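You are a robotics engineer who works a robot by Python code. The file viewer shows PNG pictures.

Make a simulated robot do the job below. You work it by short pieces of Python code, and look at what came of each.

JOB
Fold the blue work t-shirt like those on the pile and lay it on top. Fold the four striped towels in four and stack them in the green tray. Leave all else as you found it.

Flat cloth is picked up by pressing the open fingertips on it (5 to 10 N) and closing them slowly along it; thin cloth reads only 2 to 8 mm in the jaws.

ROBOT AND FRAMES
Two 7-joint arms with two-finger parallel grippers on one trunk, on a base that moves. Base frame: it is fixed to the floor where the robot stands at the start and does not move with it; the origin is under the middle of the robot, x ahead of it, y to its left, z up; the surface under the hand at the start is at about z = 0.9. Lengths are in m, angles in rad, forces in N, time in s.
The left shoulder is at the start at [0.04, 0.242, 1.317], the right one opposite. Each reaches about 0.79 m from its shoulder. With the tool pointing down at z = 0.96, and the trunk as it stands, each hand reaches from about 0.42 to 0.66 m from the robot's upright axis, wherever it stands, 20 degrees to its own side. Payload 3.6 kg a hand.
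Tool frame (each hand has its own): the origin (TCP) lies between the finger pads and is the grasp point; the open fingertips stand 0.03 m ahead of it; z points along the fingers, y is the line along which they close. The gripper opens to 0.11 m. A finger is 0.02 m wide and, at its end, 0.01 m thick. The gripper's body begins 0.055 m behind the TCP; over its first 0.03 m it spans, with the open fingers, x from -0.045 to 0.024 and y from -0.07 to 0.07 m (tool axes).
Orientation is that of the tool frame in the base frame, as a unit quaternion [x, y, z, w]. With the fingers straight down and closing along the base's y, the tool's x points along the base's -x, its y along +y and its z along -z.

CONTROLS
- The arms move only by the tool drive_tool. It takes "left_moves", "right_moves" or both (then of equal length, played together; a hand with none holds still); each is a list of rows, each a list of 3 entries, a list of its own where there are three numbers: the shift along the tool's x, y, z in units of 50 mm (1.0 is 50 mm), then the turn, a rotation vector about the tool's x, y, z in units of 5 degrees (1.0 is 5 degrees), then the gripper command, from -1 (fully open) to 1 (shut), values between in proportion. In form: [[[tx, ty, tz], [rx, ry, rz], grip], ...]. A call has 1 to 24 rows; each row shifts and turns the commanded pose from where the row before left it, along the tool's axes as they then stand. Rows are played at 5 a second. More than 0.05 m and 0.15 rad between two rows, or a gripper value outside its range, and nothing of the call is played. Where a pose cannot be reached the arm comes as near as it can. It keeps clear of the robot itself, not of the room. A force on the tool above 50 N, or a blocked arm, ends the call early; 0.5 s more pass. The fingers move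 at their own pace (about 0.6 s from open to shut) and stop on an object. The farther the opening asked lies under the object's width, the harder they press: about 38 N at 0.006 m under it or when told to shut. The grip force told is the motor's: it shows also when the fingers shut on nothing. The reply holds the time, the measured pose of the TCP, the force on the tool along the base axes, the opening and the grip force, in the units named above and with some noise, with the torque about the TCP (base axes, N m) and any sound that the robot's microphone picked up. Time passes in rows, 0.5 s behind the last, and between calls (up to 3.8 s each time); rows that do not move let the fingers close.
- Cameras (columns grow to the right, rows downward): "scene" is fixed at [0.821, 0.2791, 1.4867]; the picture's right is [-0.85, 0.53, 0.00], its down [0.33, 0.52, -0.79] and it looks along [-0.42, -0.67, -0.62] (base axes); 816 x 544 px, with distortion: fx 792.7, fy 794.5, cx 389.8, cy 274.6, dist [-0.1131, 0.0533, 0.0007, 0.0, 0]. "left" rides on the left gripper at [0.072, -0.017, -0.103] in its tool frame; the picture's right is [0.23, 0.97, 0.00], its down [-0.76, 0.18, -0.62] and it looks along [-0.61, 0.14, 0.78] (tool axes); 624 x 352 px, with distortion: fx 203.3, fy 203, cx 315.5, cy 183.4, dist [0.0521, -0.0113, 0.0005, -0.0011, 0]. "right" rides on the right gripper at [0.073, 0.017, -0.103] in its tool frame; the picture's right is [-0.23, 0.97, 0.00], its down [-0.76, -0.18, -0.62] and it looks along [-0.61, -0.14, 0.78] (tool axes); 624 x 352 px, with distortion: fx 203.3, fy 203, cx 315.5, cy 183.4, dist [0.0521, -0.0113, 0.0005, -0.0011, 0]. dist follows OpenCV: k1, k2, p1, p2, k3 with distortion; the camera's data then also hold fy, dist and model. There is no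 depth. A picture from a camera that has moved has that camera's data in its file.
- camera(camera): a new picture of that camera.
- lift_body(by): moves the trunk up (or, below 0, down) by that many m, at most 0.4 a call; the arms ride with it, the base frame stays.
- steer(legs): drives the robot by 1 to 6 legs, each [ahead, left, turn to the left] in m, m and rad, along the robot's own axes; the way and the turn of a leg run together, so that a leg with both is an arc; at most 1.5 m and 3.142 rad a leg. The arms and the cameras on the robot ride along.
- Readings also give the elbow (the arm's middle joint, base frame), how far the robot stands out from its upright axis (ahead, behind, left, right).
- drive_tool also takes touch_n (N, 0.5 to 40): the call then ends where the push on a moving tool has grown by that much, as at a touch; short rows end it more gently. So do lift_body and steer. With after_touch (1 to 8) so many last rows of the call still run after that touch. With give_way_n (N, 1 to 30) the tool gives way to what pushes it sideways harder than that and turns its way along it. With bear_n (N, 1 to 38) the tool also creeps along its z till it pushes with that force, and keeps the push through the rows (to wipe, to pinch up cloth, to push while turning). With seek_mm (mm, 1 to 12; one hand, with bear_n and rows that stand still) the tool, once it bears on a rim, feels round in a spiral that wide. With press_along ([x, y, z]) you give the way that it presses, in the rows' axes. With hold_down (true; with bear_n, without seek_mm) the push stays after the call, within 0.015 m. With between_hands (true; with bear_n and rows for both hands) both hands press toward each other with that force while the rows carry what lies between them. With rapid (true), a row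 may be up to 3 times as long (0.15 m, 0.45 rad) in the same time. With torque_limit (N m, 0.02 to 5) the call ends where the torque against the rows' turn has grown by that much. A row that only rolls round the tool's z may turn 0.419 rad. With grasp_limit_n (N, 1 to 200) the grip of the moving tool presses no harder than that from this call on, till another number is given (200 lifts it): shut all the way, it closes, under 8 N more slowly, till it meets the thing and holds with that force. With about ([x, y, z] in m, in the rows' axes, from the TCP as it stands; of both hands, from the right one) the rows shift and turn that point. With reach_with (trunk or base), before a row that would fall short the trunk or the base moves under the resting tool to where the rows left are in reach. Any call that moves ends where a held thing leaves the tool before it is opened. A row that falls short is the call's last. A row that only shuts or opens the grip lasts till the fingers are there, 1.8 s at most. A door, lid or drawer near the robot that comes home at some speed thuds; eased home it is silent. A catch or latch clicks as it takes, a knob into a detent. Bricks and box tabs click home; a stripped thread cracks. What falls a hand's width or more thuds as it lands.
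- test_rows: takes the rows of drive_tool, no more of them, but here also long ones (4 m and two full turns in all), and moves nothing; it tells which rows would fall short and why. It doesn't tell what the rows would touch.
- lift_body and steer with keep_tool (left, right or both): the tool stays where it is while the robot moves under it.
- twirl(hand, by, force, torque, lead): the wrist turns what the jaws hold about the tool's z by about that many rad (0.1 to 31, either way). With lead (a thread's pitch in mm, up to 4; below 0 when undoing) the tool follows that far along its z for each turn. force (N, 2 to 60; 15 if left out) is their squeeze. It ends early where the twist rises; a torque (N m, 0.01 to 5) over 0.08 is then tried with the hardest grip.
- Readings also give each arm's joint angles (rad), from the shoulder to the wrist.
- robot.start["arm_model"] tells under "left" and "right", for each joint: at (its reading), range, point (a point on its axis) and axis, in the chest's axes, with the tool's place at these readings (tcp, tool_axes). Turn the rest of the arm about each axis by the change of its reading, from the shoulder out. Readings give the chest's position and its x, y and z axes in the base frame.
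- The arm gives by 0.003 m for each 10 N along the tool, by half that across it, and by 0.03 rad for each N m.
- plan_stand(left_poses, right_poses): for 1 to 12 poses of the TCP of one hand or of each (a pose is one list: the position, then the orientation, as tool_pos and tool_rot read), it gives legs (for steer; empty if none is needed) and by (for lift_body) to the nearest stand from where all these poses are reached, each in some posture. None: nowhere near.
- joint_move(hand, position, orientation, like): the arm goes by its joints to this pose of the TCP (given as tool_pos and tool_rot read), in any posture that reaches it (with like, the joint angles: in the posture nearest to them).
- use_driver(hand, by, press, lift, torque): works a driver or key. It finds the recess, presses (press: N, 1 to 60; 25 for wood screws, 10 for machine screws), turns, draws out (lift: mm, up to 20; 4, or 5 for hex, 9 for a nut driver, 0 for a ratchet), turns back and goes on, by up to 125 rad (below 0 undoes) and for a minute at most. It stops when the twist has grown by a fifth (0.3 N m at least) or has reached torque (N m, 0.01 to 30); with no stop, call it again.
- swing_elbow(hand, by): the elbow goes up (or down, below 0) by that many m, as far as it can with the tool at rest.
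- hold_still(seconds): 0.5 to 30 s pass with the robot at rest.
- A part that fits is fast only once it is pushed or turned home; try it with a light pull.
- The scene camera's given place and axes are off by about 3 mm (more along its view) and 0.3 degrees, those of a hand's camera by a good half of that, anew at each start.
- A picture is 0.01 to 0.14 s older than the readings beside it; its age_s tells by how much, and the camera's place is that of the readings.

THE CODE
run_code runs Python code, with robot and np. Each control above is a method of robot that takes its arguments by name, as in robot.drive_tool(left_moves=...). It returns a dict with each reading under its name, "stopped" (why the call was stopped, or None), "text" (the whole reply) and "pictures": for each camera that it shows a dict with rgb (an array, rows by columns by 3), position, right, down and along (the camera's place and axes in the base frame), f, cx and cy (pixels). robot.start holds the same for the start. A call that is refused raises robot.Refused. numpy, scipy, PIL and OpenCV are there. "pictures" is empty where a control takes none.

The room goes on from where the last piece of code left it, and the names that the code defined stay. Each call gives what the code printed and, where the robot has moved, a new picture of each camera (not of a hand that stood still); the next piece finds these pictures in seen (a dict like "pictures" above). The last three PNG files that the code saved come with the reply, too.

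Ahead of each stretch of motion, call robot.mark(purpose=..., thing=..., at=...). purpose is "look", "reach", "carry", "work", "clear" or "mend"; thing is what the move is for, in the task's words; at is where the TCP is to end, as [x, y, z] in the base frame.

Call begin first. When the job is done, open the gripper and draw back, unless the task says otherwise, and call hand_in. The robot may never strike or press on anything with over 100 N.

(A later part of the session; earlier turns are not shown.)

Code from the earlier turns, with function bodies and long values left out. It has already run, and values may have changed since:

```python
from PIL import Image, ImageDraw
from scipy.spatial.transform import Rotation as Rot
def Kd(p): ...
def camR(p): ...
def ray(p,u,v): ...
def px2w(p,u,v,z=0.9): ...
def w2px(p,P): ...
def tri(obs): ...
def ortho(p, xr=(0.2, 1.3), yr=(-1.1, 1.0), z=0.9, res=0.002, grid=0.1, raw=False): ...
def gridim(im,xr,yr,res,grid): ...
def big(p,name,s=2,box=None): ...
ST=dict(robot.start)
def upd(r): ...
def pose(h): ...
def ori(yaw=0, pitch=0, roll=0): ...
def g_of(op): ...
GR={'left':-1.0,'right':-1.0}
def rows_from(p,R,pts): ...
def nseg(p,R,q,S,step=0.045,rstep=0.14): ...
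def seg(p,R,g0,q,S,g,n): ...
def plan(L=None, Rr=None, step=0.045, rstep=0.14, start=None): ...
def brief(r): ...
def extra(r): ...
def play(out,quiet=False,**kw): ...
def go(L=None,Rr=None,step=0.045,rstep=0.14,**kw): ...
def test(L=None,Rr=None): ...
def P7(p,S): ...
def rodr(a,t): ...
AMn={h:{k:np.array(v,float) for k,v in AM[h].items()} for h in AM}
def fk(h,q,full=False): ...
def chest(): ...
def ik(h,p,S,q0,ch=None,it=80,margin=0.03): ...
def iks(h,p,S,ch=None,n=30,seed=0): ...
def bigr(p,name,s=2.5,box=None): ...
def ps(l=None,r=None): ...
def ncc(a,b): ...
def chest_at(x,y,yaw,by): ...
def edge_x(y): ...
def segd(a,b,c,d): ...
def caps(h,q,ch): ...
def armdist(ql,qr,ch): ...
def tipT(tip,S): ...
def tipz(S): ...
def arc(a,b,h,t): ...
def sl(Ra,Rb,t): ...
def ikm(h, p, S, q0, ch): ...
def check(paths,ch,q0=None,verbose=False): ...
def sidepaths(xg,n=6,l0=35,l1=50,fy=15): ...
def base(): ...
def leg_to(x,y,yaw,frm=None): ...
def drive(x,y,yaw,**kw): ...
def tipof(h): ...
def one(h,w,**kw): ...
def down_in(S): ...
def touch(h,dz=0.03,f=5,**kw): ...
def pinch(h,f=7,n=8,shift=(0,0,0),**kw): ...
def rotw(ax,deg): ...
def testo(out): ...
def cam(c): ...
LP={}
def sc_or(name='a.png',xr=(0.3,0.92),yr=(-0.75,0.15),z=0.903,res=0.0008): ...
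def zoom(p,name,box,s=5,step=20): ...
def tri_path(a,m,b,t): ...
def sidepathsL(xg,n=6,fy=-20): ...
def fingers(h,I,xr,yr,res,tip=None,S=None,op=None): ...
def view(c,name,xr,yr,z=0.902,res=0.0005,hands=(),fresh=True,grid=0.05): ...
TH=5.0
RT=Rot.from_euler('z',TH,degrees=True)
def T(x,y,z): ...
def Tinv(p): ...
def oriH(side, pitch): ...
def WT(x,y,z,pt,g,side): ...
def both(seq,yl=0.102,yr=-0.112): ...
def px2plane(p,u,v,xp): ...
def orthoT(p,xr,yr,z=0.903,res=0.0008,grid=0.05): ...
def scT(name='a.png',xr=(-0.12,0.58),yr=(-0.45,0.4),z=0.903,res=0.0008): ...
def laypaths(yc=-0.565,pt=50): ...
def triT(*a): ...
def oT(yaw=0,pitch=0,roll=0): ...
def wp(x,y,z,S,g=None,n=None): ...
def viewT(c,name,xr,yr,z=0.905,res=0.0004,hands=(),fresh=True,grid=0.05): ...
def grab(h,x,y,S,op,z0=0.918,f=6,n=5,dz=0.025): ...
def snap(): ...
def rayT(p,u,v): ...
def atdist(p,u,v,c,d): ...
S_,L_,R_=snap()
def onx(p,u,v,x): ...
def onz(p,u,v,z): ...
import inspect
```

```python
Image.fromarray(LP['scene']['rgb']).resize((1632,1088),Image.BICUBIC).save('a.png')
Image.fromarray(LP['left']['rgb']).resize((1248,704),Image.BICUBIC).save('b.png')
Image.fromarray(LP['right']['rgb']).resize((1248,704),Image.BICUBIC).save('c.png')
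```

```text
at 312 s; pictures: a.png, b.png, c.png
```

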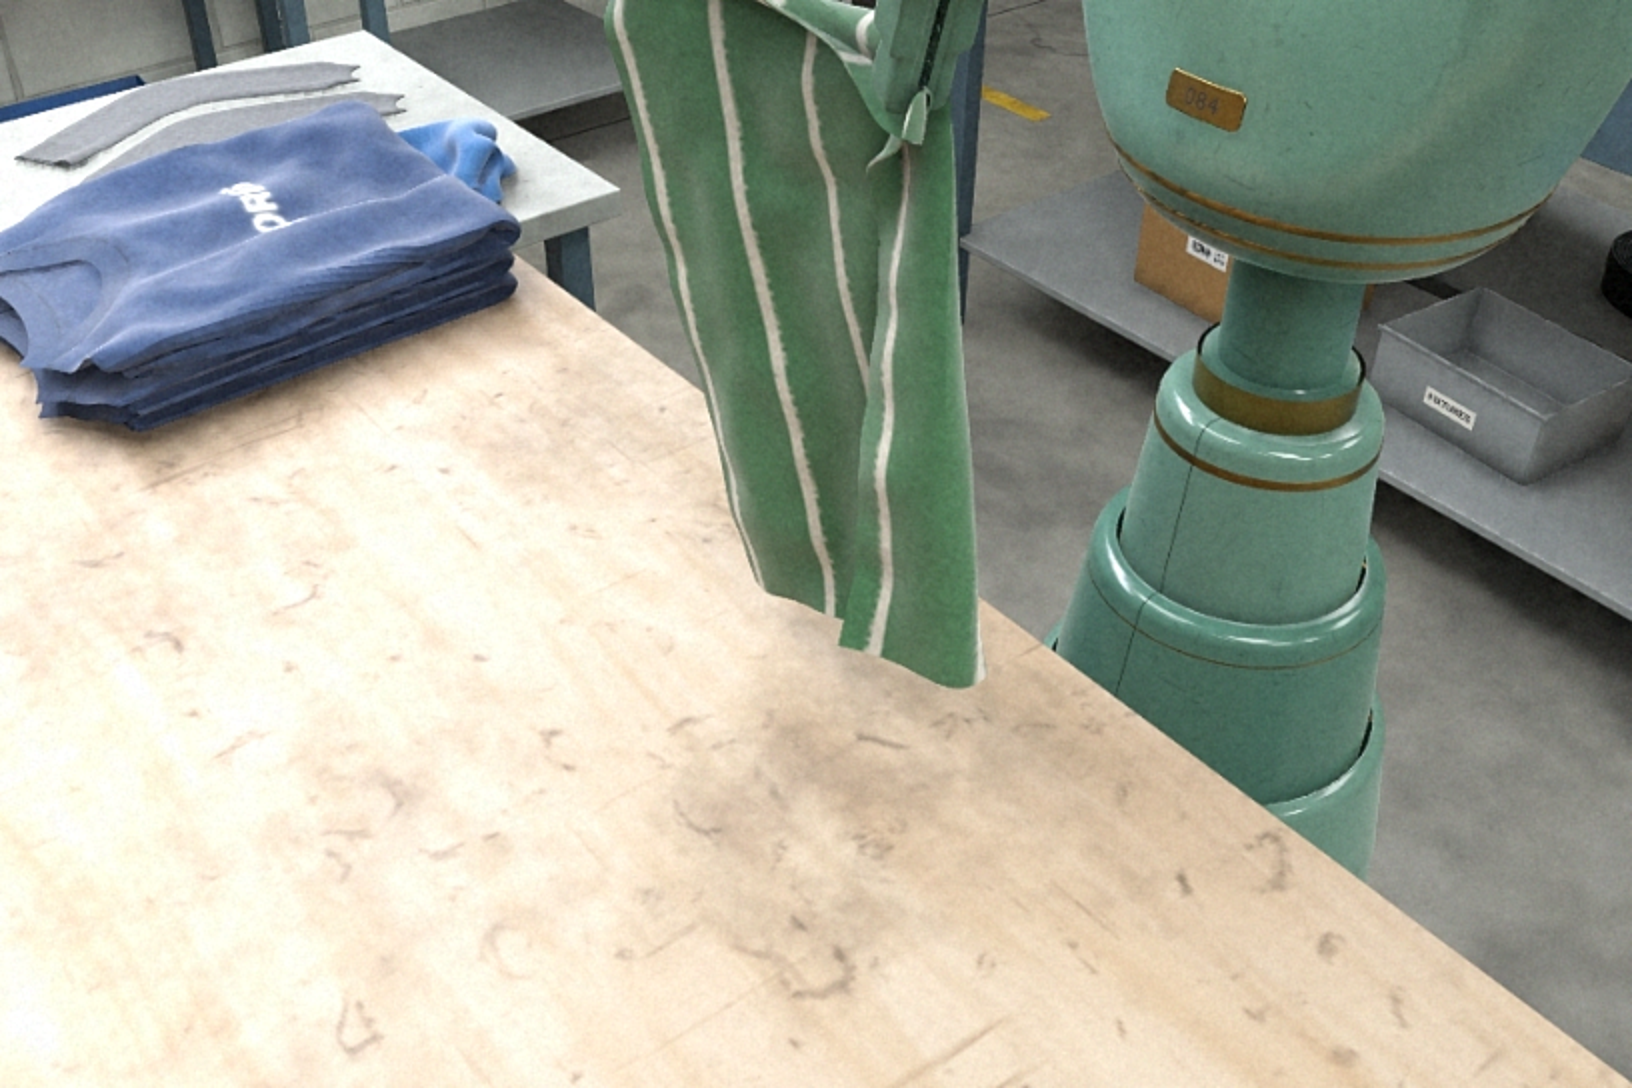

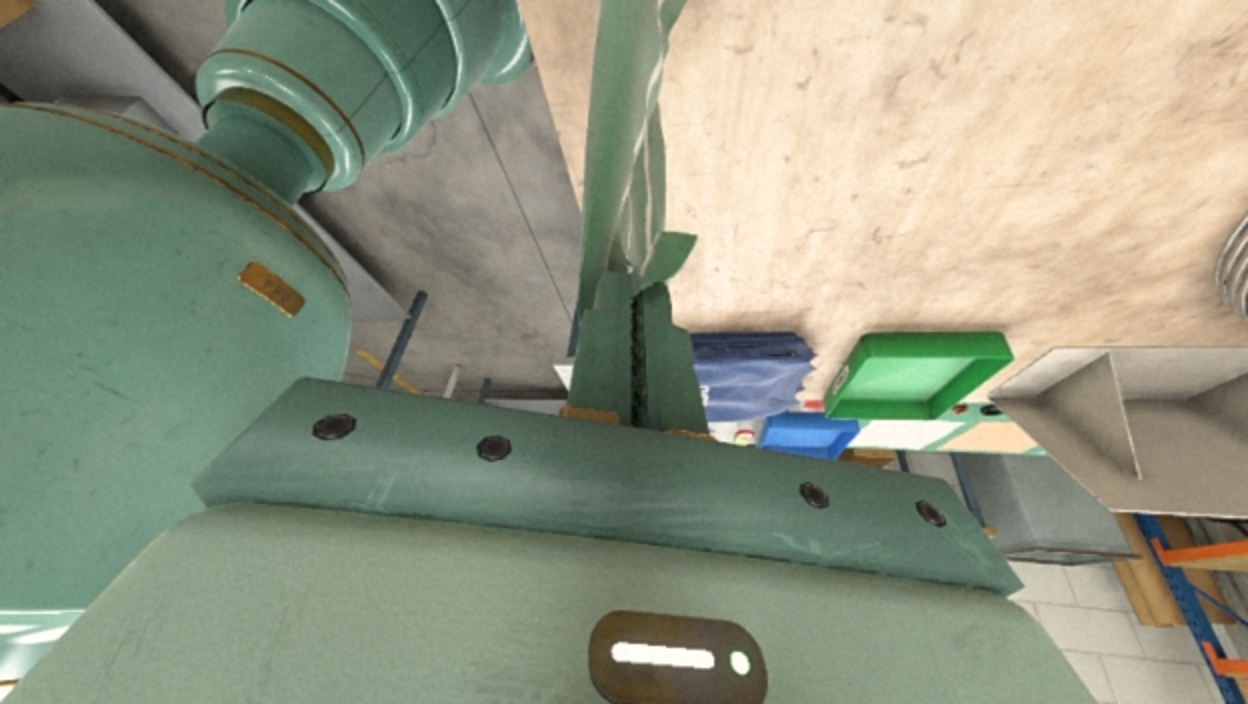

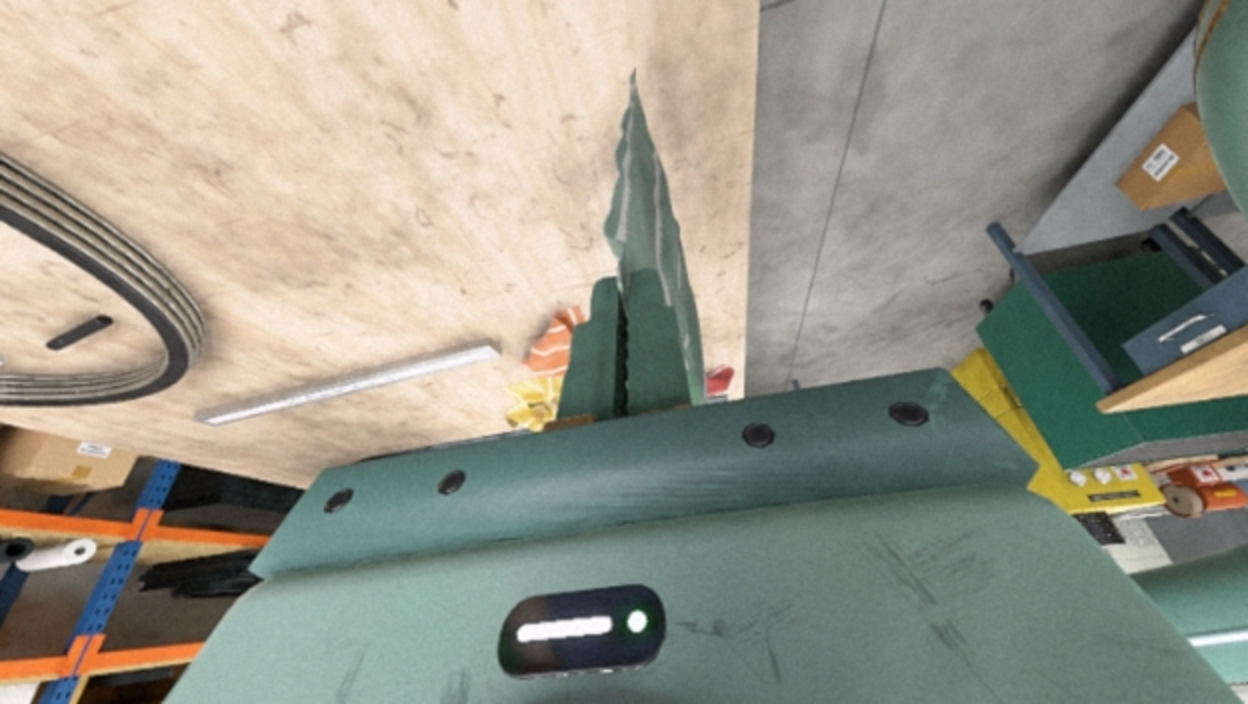

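```python
zoom(LP['scene'],'a.png',(340,0,520,140),7)
zoom(LP['left'],'b.png',(260,0,380,200),6)
zoom(LP['right'],'c.png',(260,0,380,200),6)
print(ST['left_joints'] if 'left_joints' in ST else [k for k in ST])
```

```text
['stopped', 'text', 'clock', 'left_tool_pos', 'left_tool_rot', 'left_wrist_force', 'left_moment', 'left_opening', 'left_grip_force', 'left_joint angles', 'left_elbow', 'right_tool_pos', 'right_tool_rot', 'right_wrist_force', 'right_moment', 'right_opening', 'right_grip_force', 'right_joint angles', 'right_elbow', 'trunk travel left (down, up)', 'robot x, y, heading', 'stands out', 'chest position', 'chest axes', 'pictures', 'arm_model', "left joints allow a turn about the tool's z of", "right joints allow a turn about the tool's z of", 'stopped in row 4 (left hand)', 'left_mean force', 'right_mean force', 'stopped in row 4 (right hand)', 'cut short', 'stopped in row 3 (right hand)', 'stopped in row 3 (left hand)', 'stopped in row 5 (left hand)', 'stopped in row 5 (right hand)']
at 312 s; pictures: a.png, b.png, c.png
```

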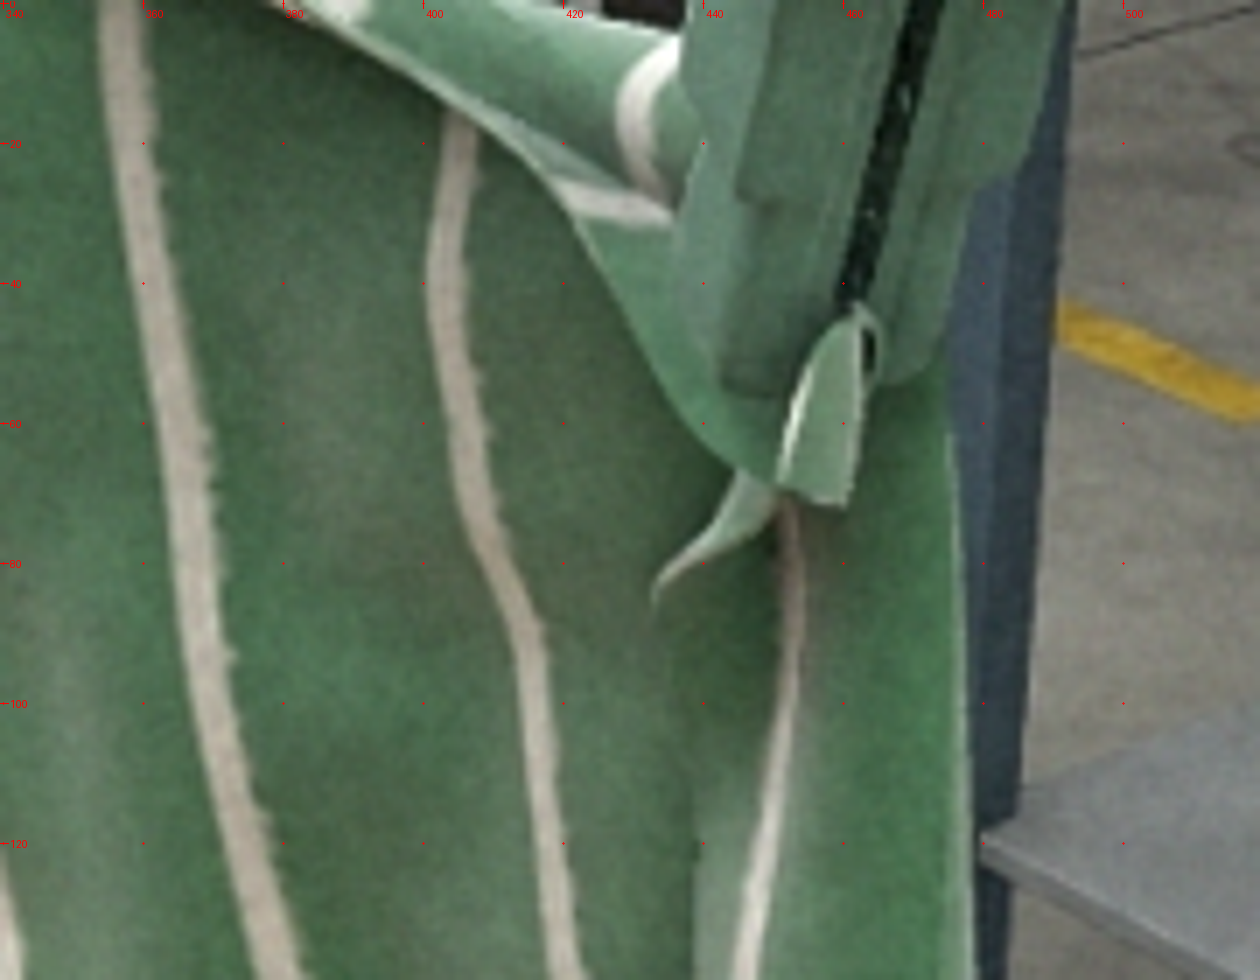

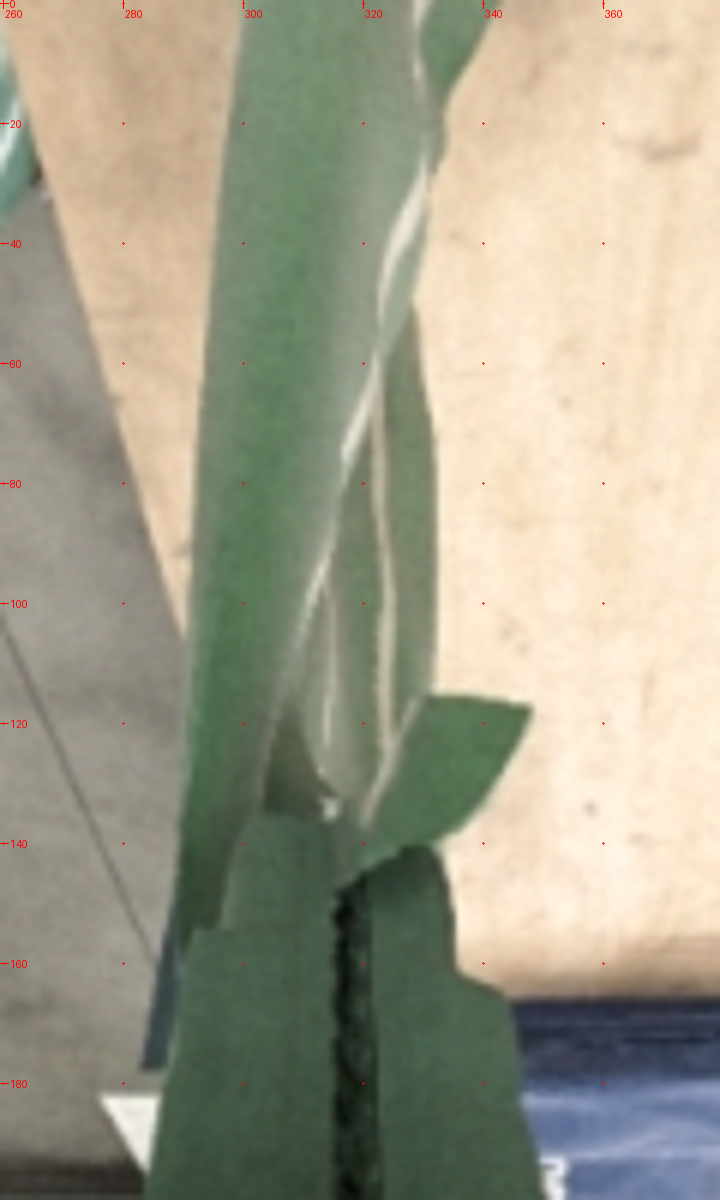

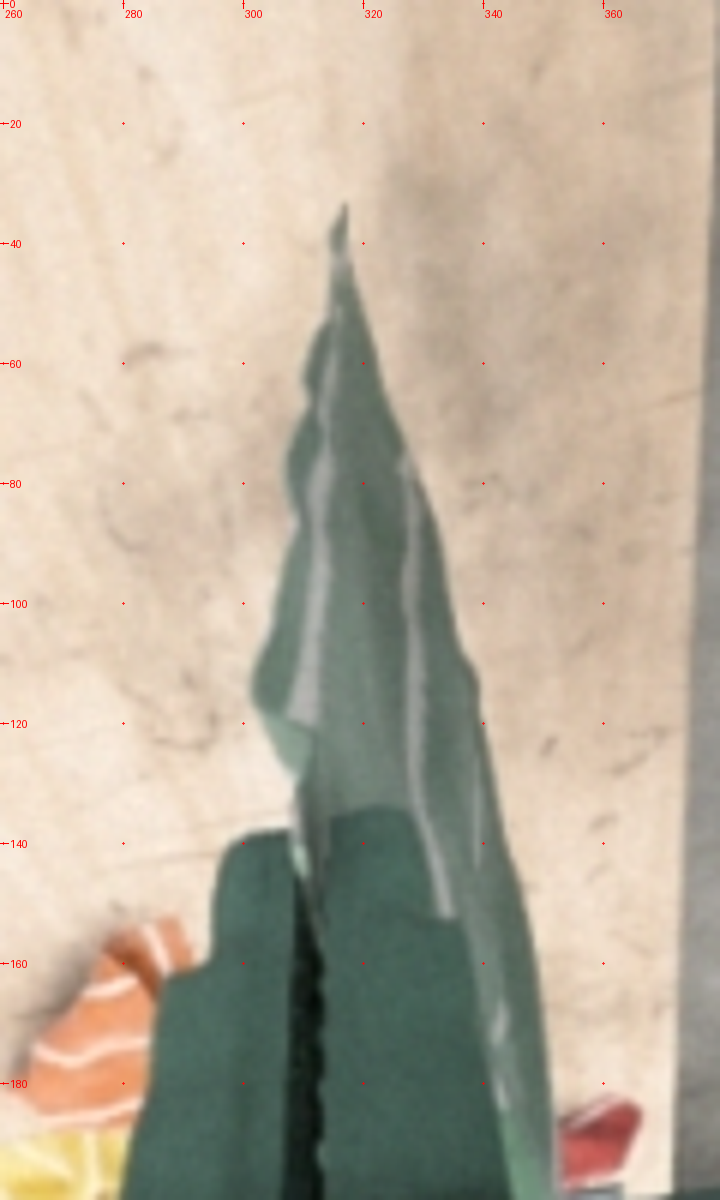

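```python
for S in [oT(-100,-20),oT(-100,-35),oT(-110,-45),RT*Rot.from_euler('y',-30,degrees=True)*ori(-105,-35)]:
    test(L=[wp(0.13,0.10,1.254,S)])
print(ST['left_joint angles'],ST['right_joint angles'],ST['left_elbow'],ST['right_elbow'])
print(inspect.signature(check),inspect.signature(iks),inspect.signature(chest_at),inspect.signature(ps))
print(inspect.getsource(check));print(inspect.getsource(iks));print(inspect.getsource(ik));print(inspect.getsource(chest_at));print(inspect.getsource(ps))
```

```text
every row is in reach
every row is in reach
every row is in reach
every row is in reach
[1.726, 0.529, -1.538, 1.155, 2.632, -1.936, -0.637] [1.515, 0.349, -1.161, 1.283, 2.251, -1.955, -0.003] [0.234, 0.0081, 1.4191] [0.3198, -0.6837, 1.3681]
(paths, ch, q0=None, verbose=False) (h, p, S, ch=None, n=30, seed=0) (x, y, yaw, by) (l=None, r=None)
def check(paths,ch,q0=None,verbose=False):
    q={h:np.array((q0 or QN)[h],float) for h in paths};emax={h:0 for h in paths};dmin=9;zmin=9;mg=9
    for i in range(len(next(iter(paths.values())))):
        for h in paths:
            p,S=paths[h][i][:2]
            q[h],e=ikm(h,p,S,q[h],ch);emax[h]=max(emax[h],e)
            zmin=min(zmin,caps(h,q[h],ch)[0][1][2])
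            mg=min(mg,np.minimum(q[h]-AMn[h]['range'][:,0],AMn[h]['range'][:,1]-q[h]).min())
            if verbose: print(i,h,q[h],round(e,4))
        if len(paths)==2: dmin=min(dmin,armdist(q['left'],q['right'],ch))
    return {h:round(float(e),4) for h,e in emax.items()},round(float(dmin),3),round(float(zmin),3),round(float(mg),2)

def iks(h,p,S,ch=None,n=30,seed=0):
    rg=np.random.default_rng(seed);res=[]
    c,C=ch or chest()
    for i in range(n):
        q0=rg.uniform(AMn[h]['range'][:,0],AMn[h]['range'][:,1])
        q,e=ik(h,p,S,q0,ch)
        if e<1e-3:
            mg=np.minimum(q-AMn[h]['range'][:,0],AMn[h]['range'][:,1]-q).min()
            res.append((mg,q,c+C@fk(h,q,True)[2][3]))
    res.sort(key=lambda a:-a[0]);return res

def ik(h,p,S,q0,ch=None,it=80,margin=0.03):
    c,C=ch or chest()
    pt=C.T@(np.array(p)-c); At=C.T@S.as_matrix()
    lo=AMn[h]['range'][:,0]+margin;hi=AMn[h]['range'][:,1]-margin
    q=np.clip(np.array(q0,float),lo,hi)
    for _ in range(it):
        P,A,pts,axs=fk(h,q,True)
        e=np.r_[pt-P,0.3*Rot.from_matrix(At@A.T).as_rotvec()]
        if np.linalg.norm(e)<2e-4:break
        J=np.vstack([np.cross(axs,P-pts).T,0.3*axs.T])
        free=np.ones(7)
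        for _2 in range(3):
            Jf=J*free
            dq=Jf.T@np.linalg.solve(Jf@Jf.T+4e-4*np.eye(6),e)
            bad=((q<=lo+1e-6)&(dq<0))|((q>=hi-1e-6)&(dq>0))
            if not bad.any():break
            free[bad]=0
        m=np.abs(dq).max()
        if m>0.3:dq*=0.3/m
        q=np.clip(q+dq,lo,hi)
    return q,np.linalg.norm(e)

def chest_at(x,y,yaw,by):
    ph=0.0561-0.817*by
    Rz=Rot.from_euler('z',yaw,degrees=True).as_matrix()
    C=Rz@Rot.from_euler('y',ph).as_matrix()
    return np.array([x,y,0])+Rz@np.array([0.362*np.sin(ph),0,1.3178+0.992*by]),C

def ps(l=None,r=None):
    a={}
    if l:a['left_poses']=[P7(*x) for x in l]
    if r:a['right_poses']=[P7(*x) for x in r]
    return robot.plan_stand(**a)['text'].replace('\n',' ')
at 312 s; pictures: scene
```

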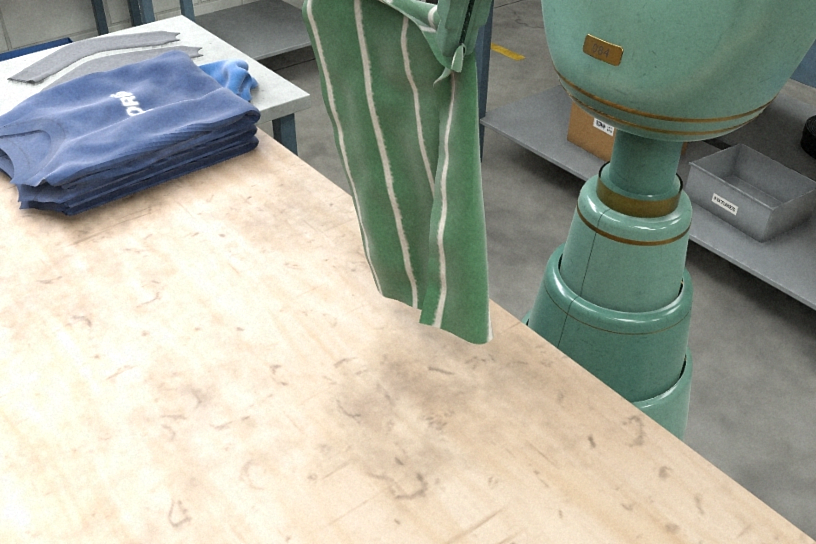

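```python
L=[wp(0.21,0.10,1.254,oT(-105,-38))];Rr=[wp(0.21,-0.098,1.254,oT(90,25))]
test(L,Rr)
QN={'left':np.array(ST['left_joint angles']),'right':np.array(ST['right_joint angles'])}
out=plan(L,Rr)
print(check(out,chest(),QN))
```

```text
every row is in reach
({'left': 0.0002, 'right': 0.0001}, 0.039, 1.369, 0.3)
at 312 s; pictures: scene
```

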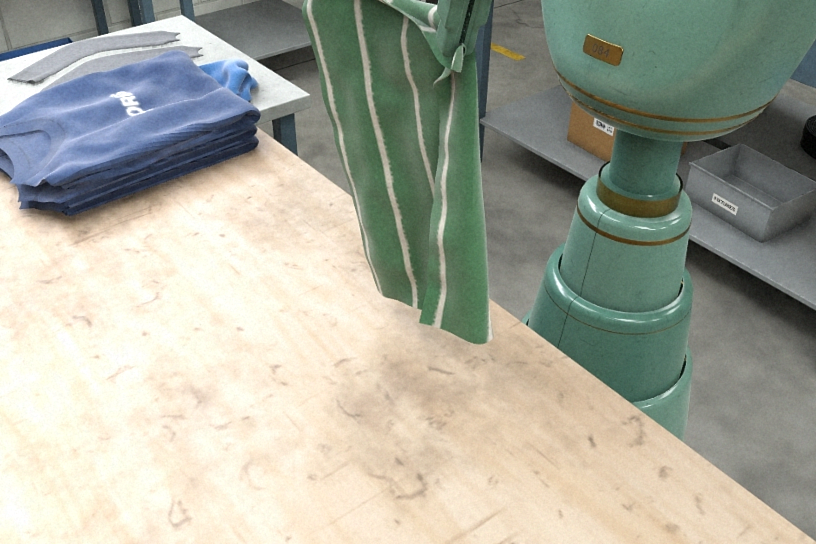

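```python
robot.mark(purpose='work',thing='green towel',at=[float(v) for v in L[0][0]])
r=play(out)
snap()
zoom(LP['scene'],'a.png',(200,0,560,400),3)
```

```text
| left joints allow a turn about the tool's z of: [2.618, -3.491] | right joints allow a turn about the tool's z of: [3.491, -2.618]
t=314.3 stopped=None
 left p=[ 0.55  -0.208  1.28 ] F=[ 0.4 -6.1  0.5] open=0.0025 gf=36.6
 right p=[ 0.572 -0.396  1.28 ] F=[-0.5  6.6 -1.3] open=0.0020 gf=37.9
at 317 s; pictures: scene, right, left, a.png
```

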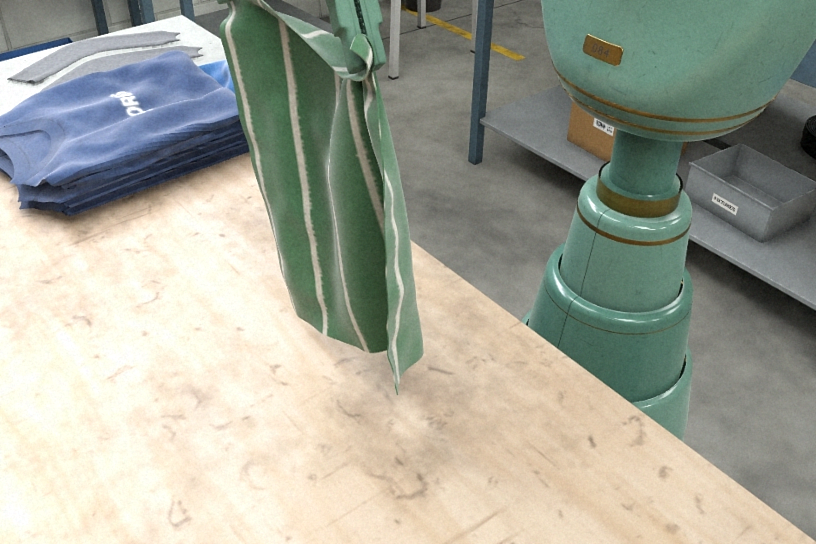

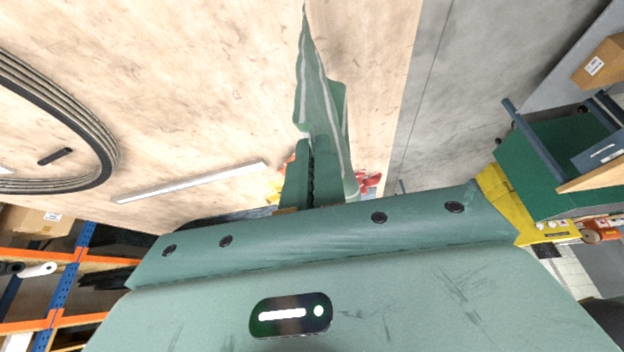

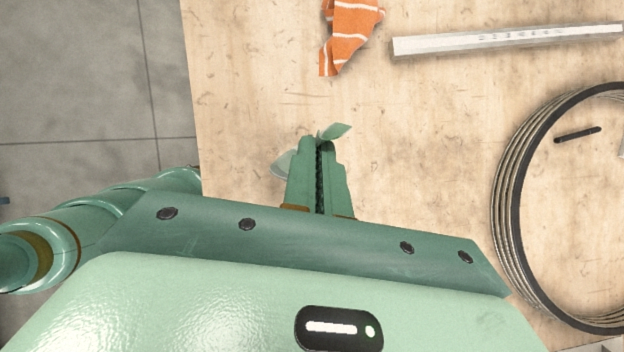

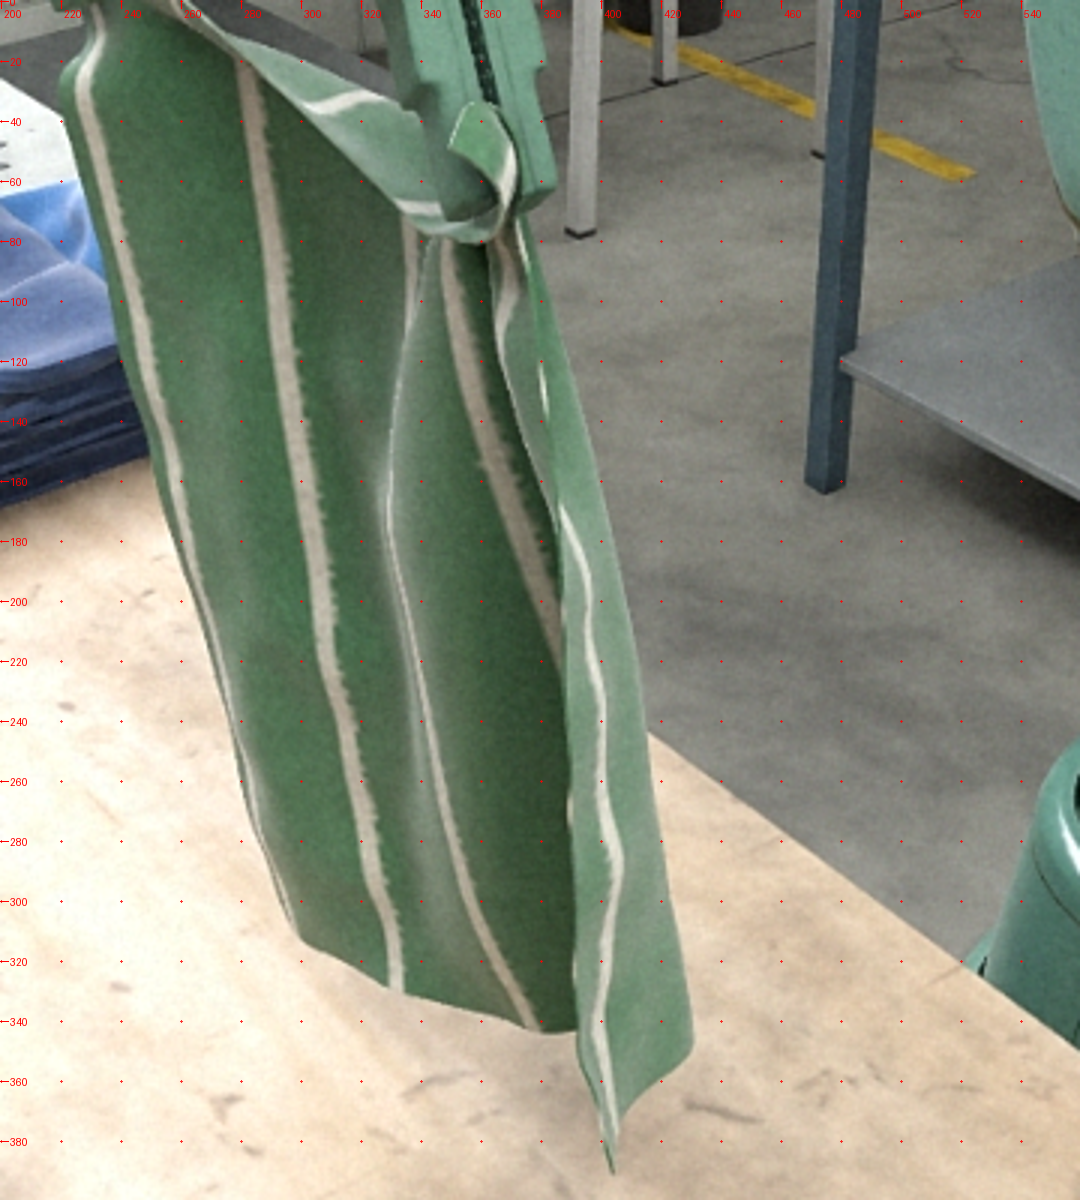

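```python
p=LP['scene']
for nm,(u,v) in dict(D=(403,391),fold=(430,349),s3=(379,343),s4=(332,329),C=(299,313)).items():
    print(nm,[Tinv(px2w(p,u,v,z)).round(3) for z in(0.92,0.935,0.95)])
zoom(LP['right'],'b.png',(260,0,380,210),6)
```

```text
D [array([0.181, 0.118, 0.92 ]), array([0.19 , 0.129, 0.935]), array([0.199, 0.14 , 0.95 ])]
fold [array([0.122, 0.088, 0.92 ]), array([0.132, 0.1  , 0.935]), array([0.143, 0.112, 0.95 ])]
s3 [array([0.159, 0.048, 0.92 ]), array([0.168, 0.061, 0.935]), array([0.178, 0.074, 0.95 ])]
s4 [array([0.186, 0.   , 0.92 ]), array([0.195, 0.015, 0.935]), array([0.203, 0.029, 0.95 ])]
C [array([ 0.2  , -0.043,  0.92 ]), array([ 0.209, -0.028,  0.935]), array([ 0.217, -0.012,  0.95 ])]
at 317 s; pictures: b.png
```

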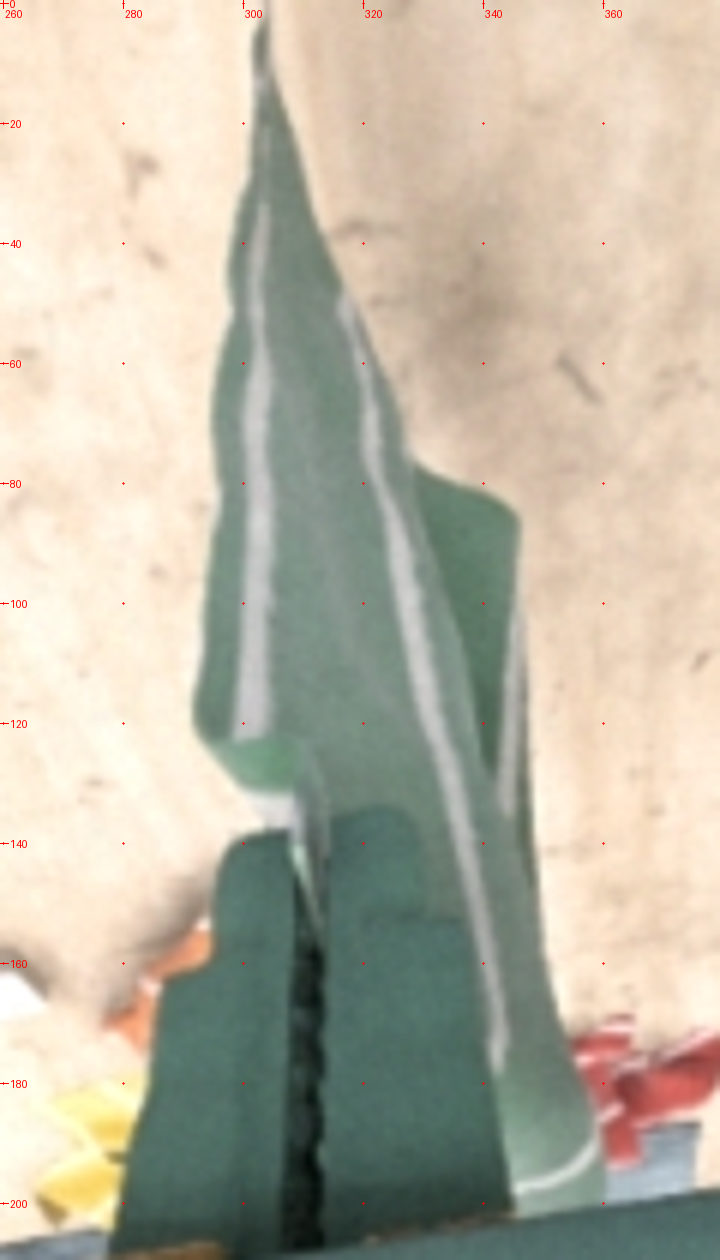

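```python
L=[wp(0.25,0.098,1.232,oT(-95,-38)),wp(0.065,0.098,1.045,oT(-95,-30),None,10)]
Rr=[wp(0.25,-0.098,1.25,oT(90,25)),wp(0.065,-0.098,1.063,oT(90,25))]
test(L,Rr)
QN={'left':np.array(ST['left_joint angles']),'right':np.array(ST['right_joint angles'])}
out=plan(L,Rr)
print(check(out,chest(),QN))
L2=L+[wp(0.21,0.098,0.915,oT(-130,0))];R2=Rr+[wp(0.23,-0.098,0.915,oT(90,20))]
test(L2,R2)
```

```text
left hand would fall short: row 1, 2 (row 1: the arm is stretched; short by 0.039 m and 0.14 rad; another posture of the arm reaches the last pose; with reach_with the robot looks for a place from which the rows are in reach)
right hand would fall short: row 1 (row 1: the arm is stretched; short by 0.029 m and 0.0 rad; another posture of the arm reaches the last pose; with reach_with the robot looks for a place from which the rows are in reach)
({'left': 0.0919, 'right': 0.0277}, 0.024, 1.242, 0.03)
left hand would fall short: row 1, 2, 3 (row 1: the arm is stretched; short by 0.039 m and 0.14 rad; the last pose is in reach with the trunk moved by -0.2 m; with reach_with the robot looks for a place from which the rows are in reach)
right hand would fall short: row 1, 3 (row 1: the arm is stretched; short by 0.029 m and 0.0 rad; the last pose is in reach with the trunk moved by -0.25 m; with reach_with the robot looks for a place from which the rows are in reach)
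at 318 s; pictures: scene
```

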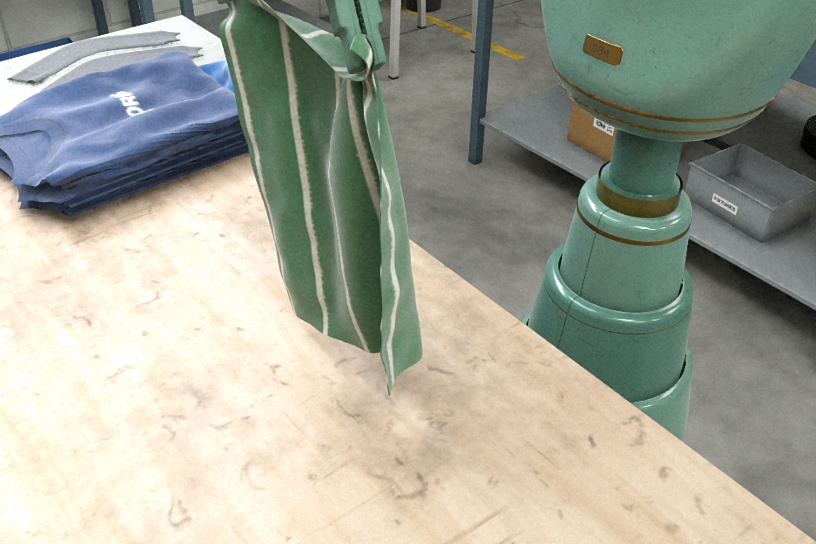

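```python
print(base(), Tinv(np.r_[base()[:2],0.9]), chest()[0], ST['trunk travel left (down, up)'], ST['stands out'])
def chT(x,y,yaw,by):
    b=T(x,y,0.9);return chest_at(b[0],b[1],TH+yaw,by)
print(TH)
for bx in(-0.40,-0.36,-0.33,-0.30):
  for by in(0.07,0,-0.07,-0.14):
    L=[wp(0.25,0.098,1.232,oT(-95,-38)),wp(0.065,0.098,1.045,oT(-95,-25),None,10),wp(0.21,0.098,0.915,oT(-125,0)),wp(0.27,0.098,0.915,oT(-125,0))]
    Rr=[wp(0.25,-0.098,1.25,oT(90,25)),wp(0.065,-0.098,1.063,oT(90,25)),wp(0.23,-0.098,0.915,oT(90,20)),wp(0.29,-0.098,0.915,oT(90,20))]
    out=plan(L,Rr)
    print(bx,by,check(out,chT(bx,-0.05,0,by),QN))
```

```text
[-0.044 -0.39   0.094] [-0.403 -0.051  0.9  ] [-0.03  -0.393  1.382] [-0.496, 0.267] [0.67, 0.3, 0.3, 0.31]
5.0
-0.4 0.07 ({'left': 0.0935, 'right': 0.1187}, 0.015, 1.26, 0.03)
-0.4 0 ({'left': 0.1176, 'right': 0.1363}, -0.005, 1.217, 0.03)
-0.4 -0.07 ({'left': 0.1398, 'right': 0.1558}, -0.017, 1.182, 0.03)
-0.4 -0.14 ({'left': 0.1533, 'right': 0.1659}, -0.026, 1.148, 0.03)
-0.36 0.07 ({'left': 0.1181, 'right': 0.0831}, 0.026, 1.232, 0.03)
-0.36 0 ({'left': 0.1492, 'right': 0.046}, 0.023, 1.176, 0.03)
-0.36 -0.07 ({'left': 0.1726, 'right': 0.0098}, 0.022, 1.123, 0.03)
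-0.36 -0.14 ({'left': 0.188, 'right': 0.0014}, 0.025, 1.072, 0.03)
-0.33 0.07 ({'left': 0.0371, 'right': 0.0602}, 0.023, 1.223, 0.03)
-0.33 0 ({'left': 0.0002, 'right': 0.0206}, 0.023, 1.167, 0.03)
-0.33 -0.07 ({'left': 0.0001, 'right': 0.0002}, 0.023, 1.113, 0.09)
-0.33 -0.14 ({'left': 0.0301, 'right': 0.0002}, 0.024, 1.061, 0.03)
-0.3 0.07 ({'left': 0.0091, 'right': 0.0361}, 0.023, 1.216, 0.16)
-0.3 0 ({'left': 0.0002, 'right': 0.0002}, 0.023, 1.159, 0.25)
-0.3 -0.07 ({'left': 0.0005, 'right': 0.0002}, 0.023, 1.103, 0.03)
-0.3 -0.14 ({'left': 0.0439, 'right': 0.0002}, 0.041, 1.052, 0.03)
at 318 s; pictures: none, as the robot has not moved
```

```python
bx=-0.315;dx=bx+0.403
st={h:(pose(h)[0]+RT.apply([dx,0,0]),pose(h)[1],1.0) for h in('left','right')}
for yw,pt in((-95,-30),(-80,-30),(-70,-30),(-60,-25),(-80,-38)):
    L=[wp(0.27,0.098,1.222,oT(yw,-38)),wp(0.075,0.098,1.045,oT(yw,pt),None,10)]
    Rr=[wp(0.27,-0.098,1.24,oT(90,25)),wp(0.075,-0.098,1.063,oT(90,25))]
    out=plan(L,Rr,start=st)
    print(yw,pt,check(out,chT(bx,-0.05,0,0.065),QN))
```

```text
-95 -30 ({'left': 0.0002, 'right': 0.0002}, 0.023, 1.236, 0.19)
-80 -30 ({'left': 0.1201, 'right': 0.0002}, 0.028, 1.236, 0.03)
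-70 -30 ({'left': 0.1072, 'right': 0.0002}, 0.033, 1.236, 0.03)
-60 -25 ({'left': 0.1101, 'right': 0.0002}, 0.035, 1.236, 0.03)
-80 -38 ({'left': 0.1081, 'right': 0.0002}, 0.023, 1.236, 0.03)
at 318 s; pictures: none, as the robot has not moved
```

```python
def oF(th,yaw,pitch=0,roll=0): return RT*Rot.from_euler('y',-th,degrees=True)*ori(yaw,pitch,roll)
for th,yw in((20,-95),(30,-95),(30,-85),(40,-85)):
    L=[wp(0.27,0.098,1.222,oF(th*0.6,yw,-38)),wp(0.075,0.098,1.045,oF(th,yw,-32),None,10)]
    Rr=[wp(0.27,-0.098,1.24,oT(90,25)),wp(0.075,-0.098,1.063,oT(90,25))]
    out=plan(L,Rr,start=st)
    print(th,yw,check(out,chT(bx,-0.05,0,0.065),QN))
```

```text
20 -95 ({'left': 0.0001, 'right': 0.0002}, 0.029, 1.236, 0.32)
30 -95 ({'left': 0.0001, 'right': 0.0002}, 0.028, 1.236, 0.32)
30 -85 ({'left': 0.0002, 'right': 0.0002}, 0.028, 1.236, 0.26)
40 -85 ({'left': 0.0001, 'right': 0.0002}, 0.028, 1.236, 0.29)
at 318 s; pictures: none, as the robot has not moved
```

```python
robot.mark(purpose='work',thing='green towel',at=[float(v) for v in T(0.075,0.0,1.07)])
b=T(-0.315,-0.05,0.9);drive(b[0],b[1],TH)
L=[wp(0.27,0.096,1.225,oF(15,-88,-38)),wp(0.075,0.096,1.045,oF(30,-85,-32),None,12)]
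Rr=[wp(0.27,-0.098,1.243,oT(90,25)),wp(0.075,-0.098,1.063,oT(90,25))]
r=go(L,Rr)
snap()
zoom(LP['scene'],'a.png',(230,100,590,460),3)
```

```text
t=320.3 stopped=None
 left p=[ 0.636 -0.204  1.28 ] F=[ 0.5 -6.2  0.9] open=0.0025 gf=36.3
 right p=[ 0.657 -0.393  1.281] F=[-0.5  6.9 -0.9] open=0.0020 gf=38.1
 base [ 0.044 -0.385] 4.8
  | left joints allow a turn about the tool's z of: [4.363, -1.745] | right joints allow a turn about the tool's z of: [2.967, -3.142]
t=324.2 stopped=None
 left p=[ 0.41  -0.221  1.068] F=[ 0.  -2.4  0.5] open=0.0024 gf=36.2
 right p=[ 0.438 -0.408  1.09 ] F=[ 0.2  2.7 -0.5] open=0.0020 gf=38.2
at 325 s; pictures: scene, right, left, a.png
```

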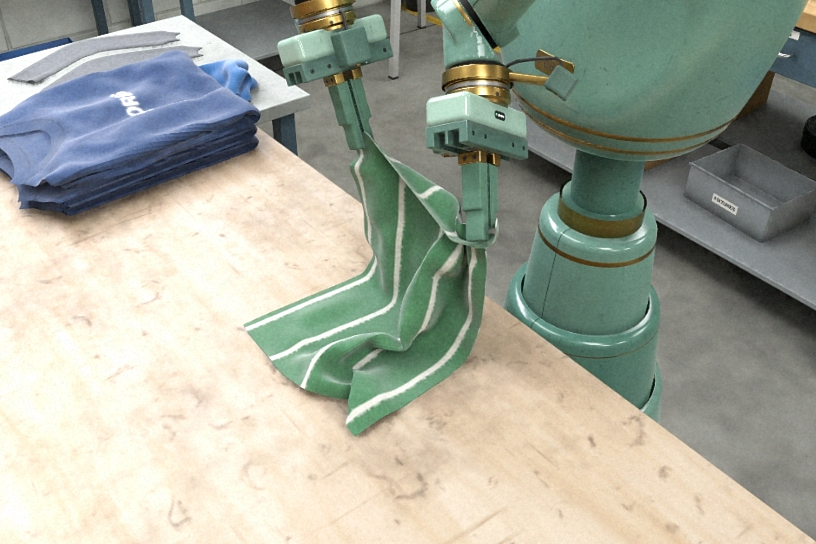

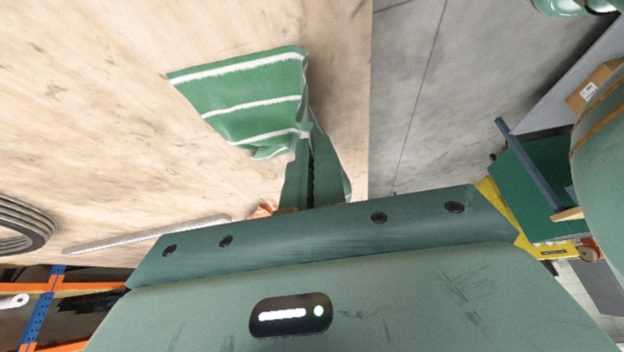

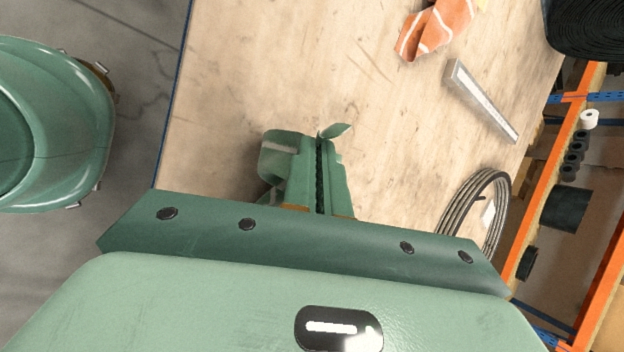

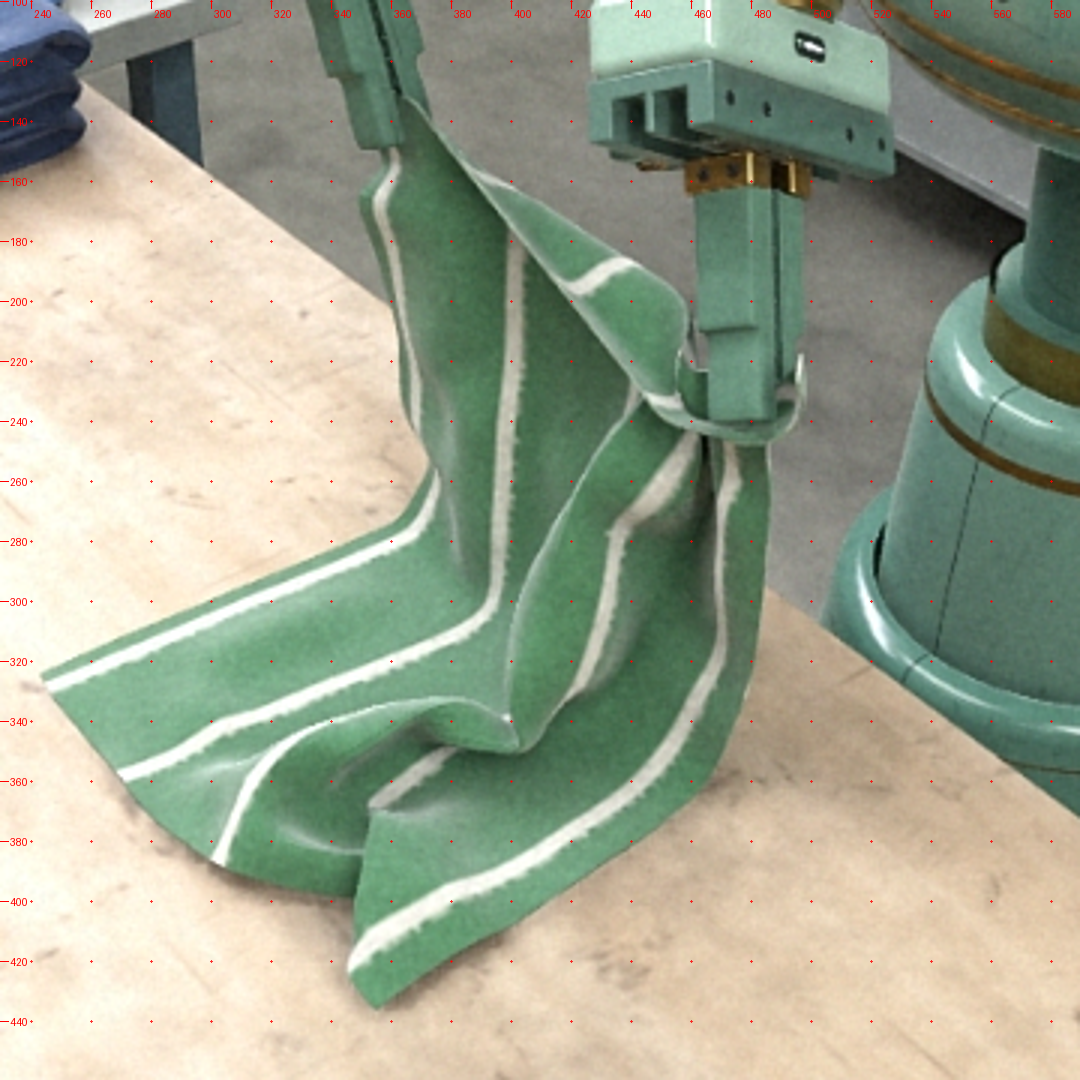

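```python
QN={'left':np.array(ST['left_joint angles']),'right':np.array(ST['right_joint angles'])}
for pr in(-40,-30):
    L=[wp(0.17,-0.025,1.165,oT(-90,75)),wp(0.17,-0.025,1.165,oT(-90,75),g_of(0.04),2),wp(0.17,0.06,1.125,oT(-90,85))]
    Rr=[wp(0.17,-0.12,1.33,oT(90,pr))]*3
    out=plan(L,Rr);print(len(out['left']),check(out,chest(),QN))
    test(L,Rr)
```

```text
19 ({'left': 0.0002, 'right': 0.0379}, 0.058, 1.193, 0.03)
right hand would fall short: row 1, 2, 3 (row 1: joint 5 at its end (1 is at the shoulder); short by 0.033 m and 0.14 rad; another posture of the arm reaches the last pose; with reach_with the robot looks for a place from which the rows are in reach)
19 ({'left': 0.0002, 'right': 0.0167}, 0.059, 1.193, 0.03)
right hand would fall short: row 1, 2, 3 (row 1: joint 5 at its end (1 is at the shoulder); short by 0.013 m and 0.052 rad; another posture of the arm reaches the last pose; with reach_with the robot looks for a place from which the rows are in reach)
at 325 s; pictures: scene
```

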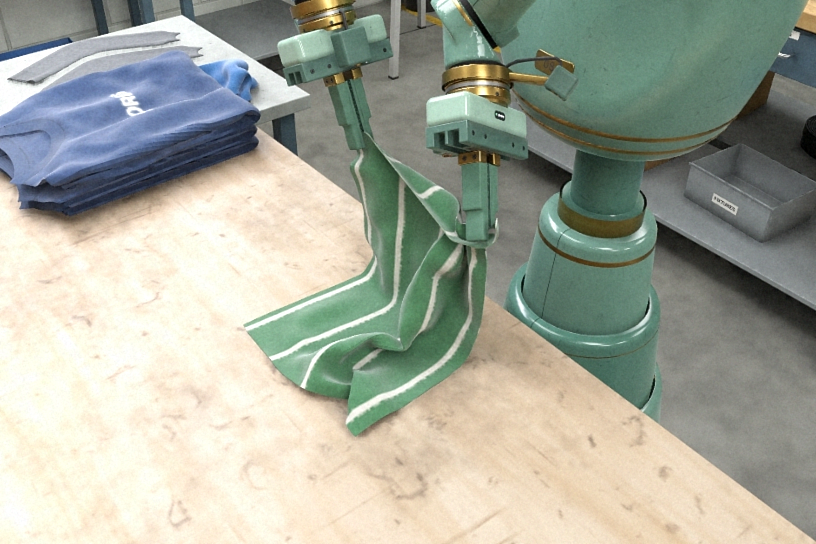

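```python
print(AMn['right']['range'].T, QN)
for x,y,z in((0.17,-0.12,1.31),(0.20,-0.16,1.31),(0.22,-0.18,1.31),(0.24,-0.14,1.31)):
  for yw,pr in((90,-40),(100,-40),(110,-40)):
    L=[wp(x,y+0.095,z-0.165,oT(-90,75)),wp(x,y+0.18,z-0.205,oT(-90,85))]
    Rr=[wp(x,y,z,oT(yw,pr))]*2
    out=plan(L,Rr);print(x,y,yw,check(out,chest(),QN))
```

```text
[[-1.152 -0.401 -2.566  0.035 -2.862 -2.862 -3.002]
 [ 2.967  2.566  2.566  2.513  2.862  2.862  3.002]] {'left': array([ 1.752,  0.068, -2.32 ,  1.955,  1.798, -1.836,  1.22 ]), 'right': array([ 0.99 ,  0.597, -1.216,  1.92 ,  1.717, -1.557,  0.073])}
0.17 -0.12 90 ({'left': 0.0002, 'right': 0.0277}, 0.058, 1.186, 0.03)
0.17 -0.12 100 ({'left': 0.0002, 'right': 0.0002}, 0.058, 1.186, 0.03)
0.17 -0.12 110 ({'left': 0.0002, 'right': 0.0002}, 0.059, 1.186, 0.03)
0.2 -0.16 90 ({'left': 0.0002, 'right': 0.0044}, 0.058, 1.192, 0.03)
0.2 -0.16 100 ({'left': 0.0002, 'right': 0.0001}, 0.058, 1.192, 0.03)
0.2 -0.16 110 ({'left': 0.0002, 'right': 0.0002}, 0.059, 1.192, 0.03)
0.22 -0.18 90 ({'left': 0.0002, 'right': 0.0002}, 0.058, 1.198, 0.03)
0.22 -0.18 100 ({'left': 0.0002, 'right': 0.0002}, 0.058, 1.198, 0.03)
0.22 -0.18 110 ({'left': 0.0002, 'right': 0.0001}, 0.059, 1.198, 0.03)
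0.24 -0.14 90 ({'left': 0.0002, 'right': 0.0067}, 0.058, 1.21, 0.03)
0.24 -0.14 100 ({'left': 0.0002, 'right': 0.0002}, 0.058, 1.21, 0.03)
0.24 -0.14 110 ({'left': 0.0002, 'right': 0.0002}, 0.059, 1.21, 0.03)
at 325 s; pictures: none, as the robot has not moved
```

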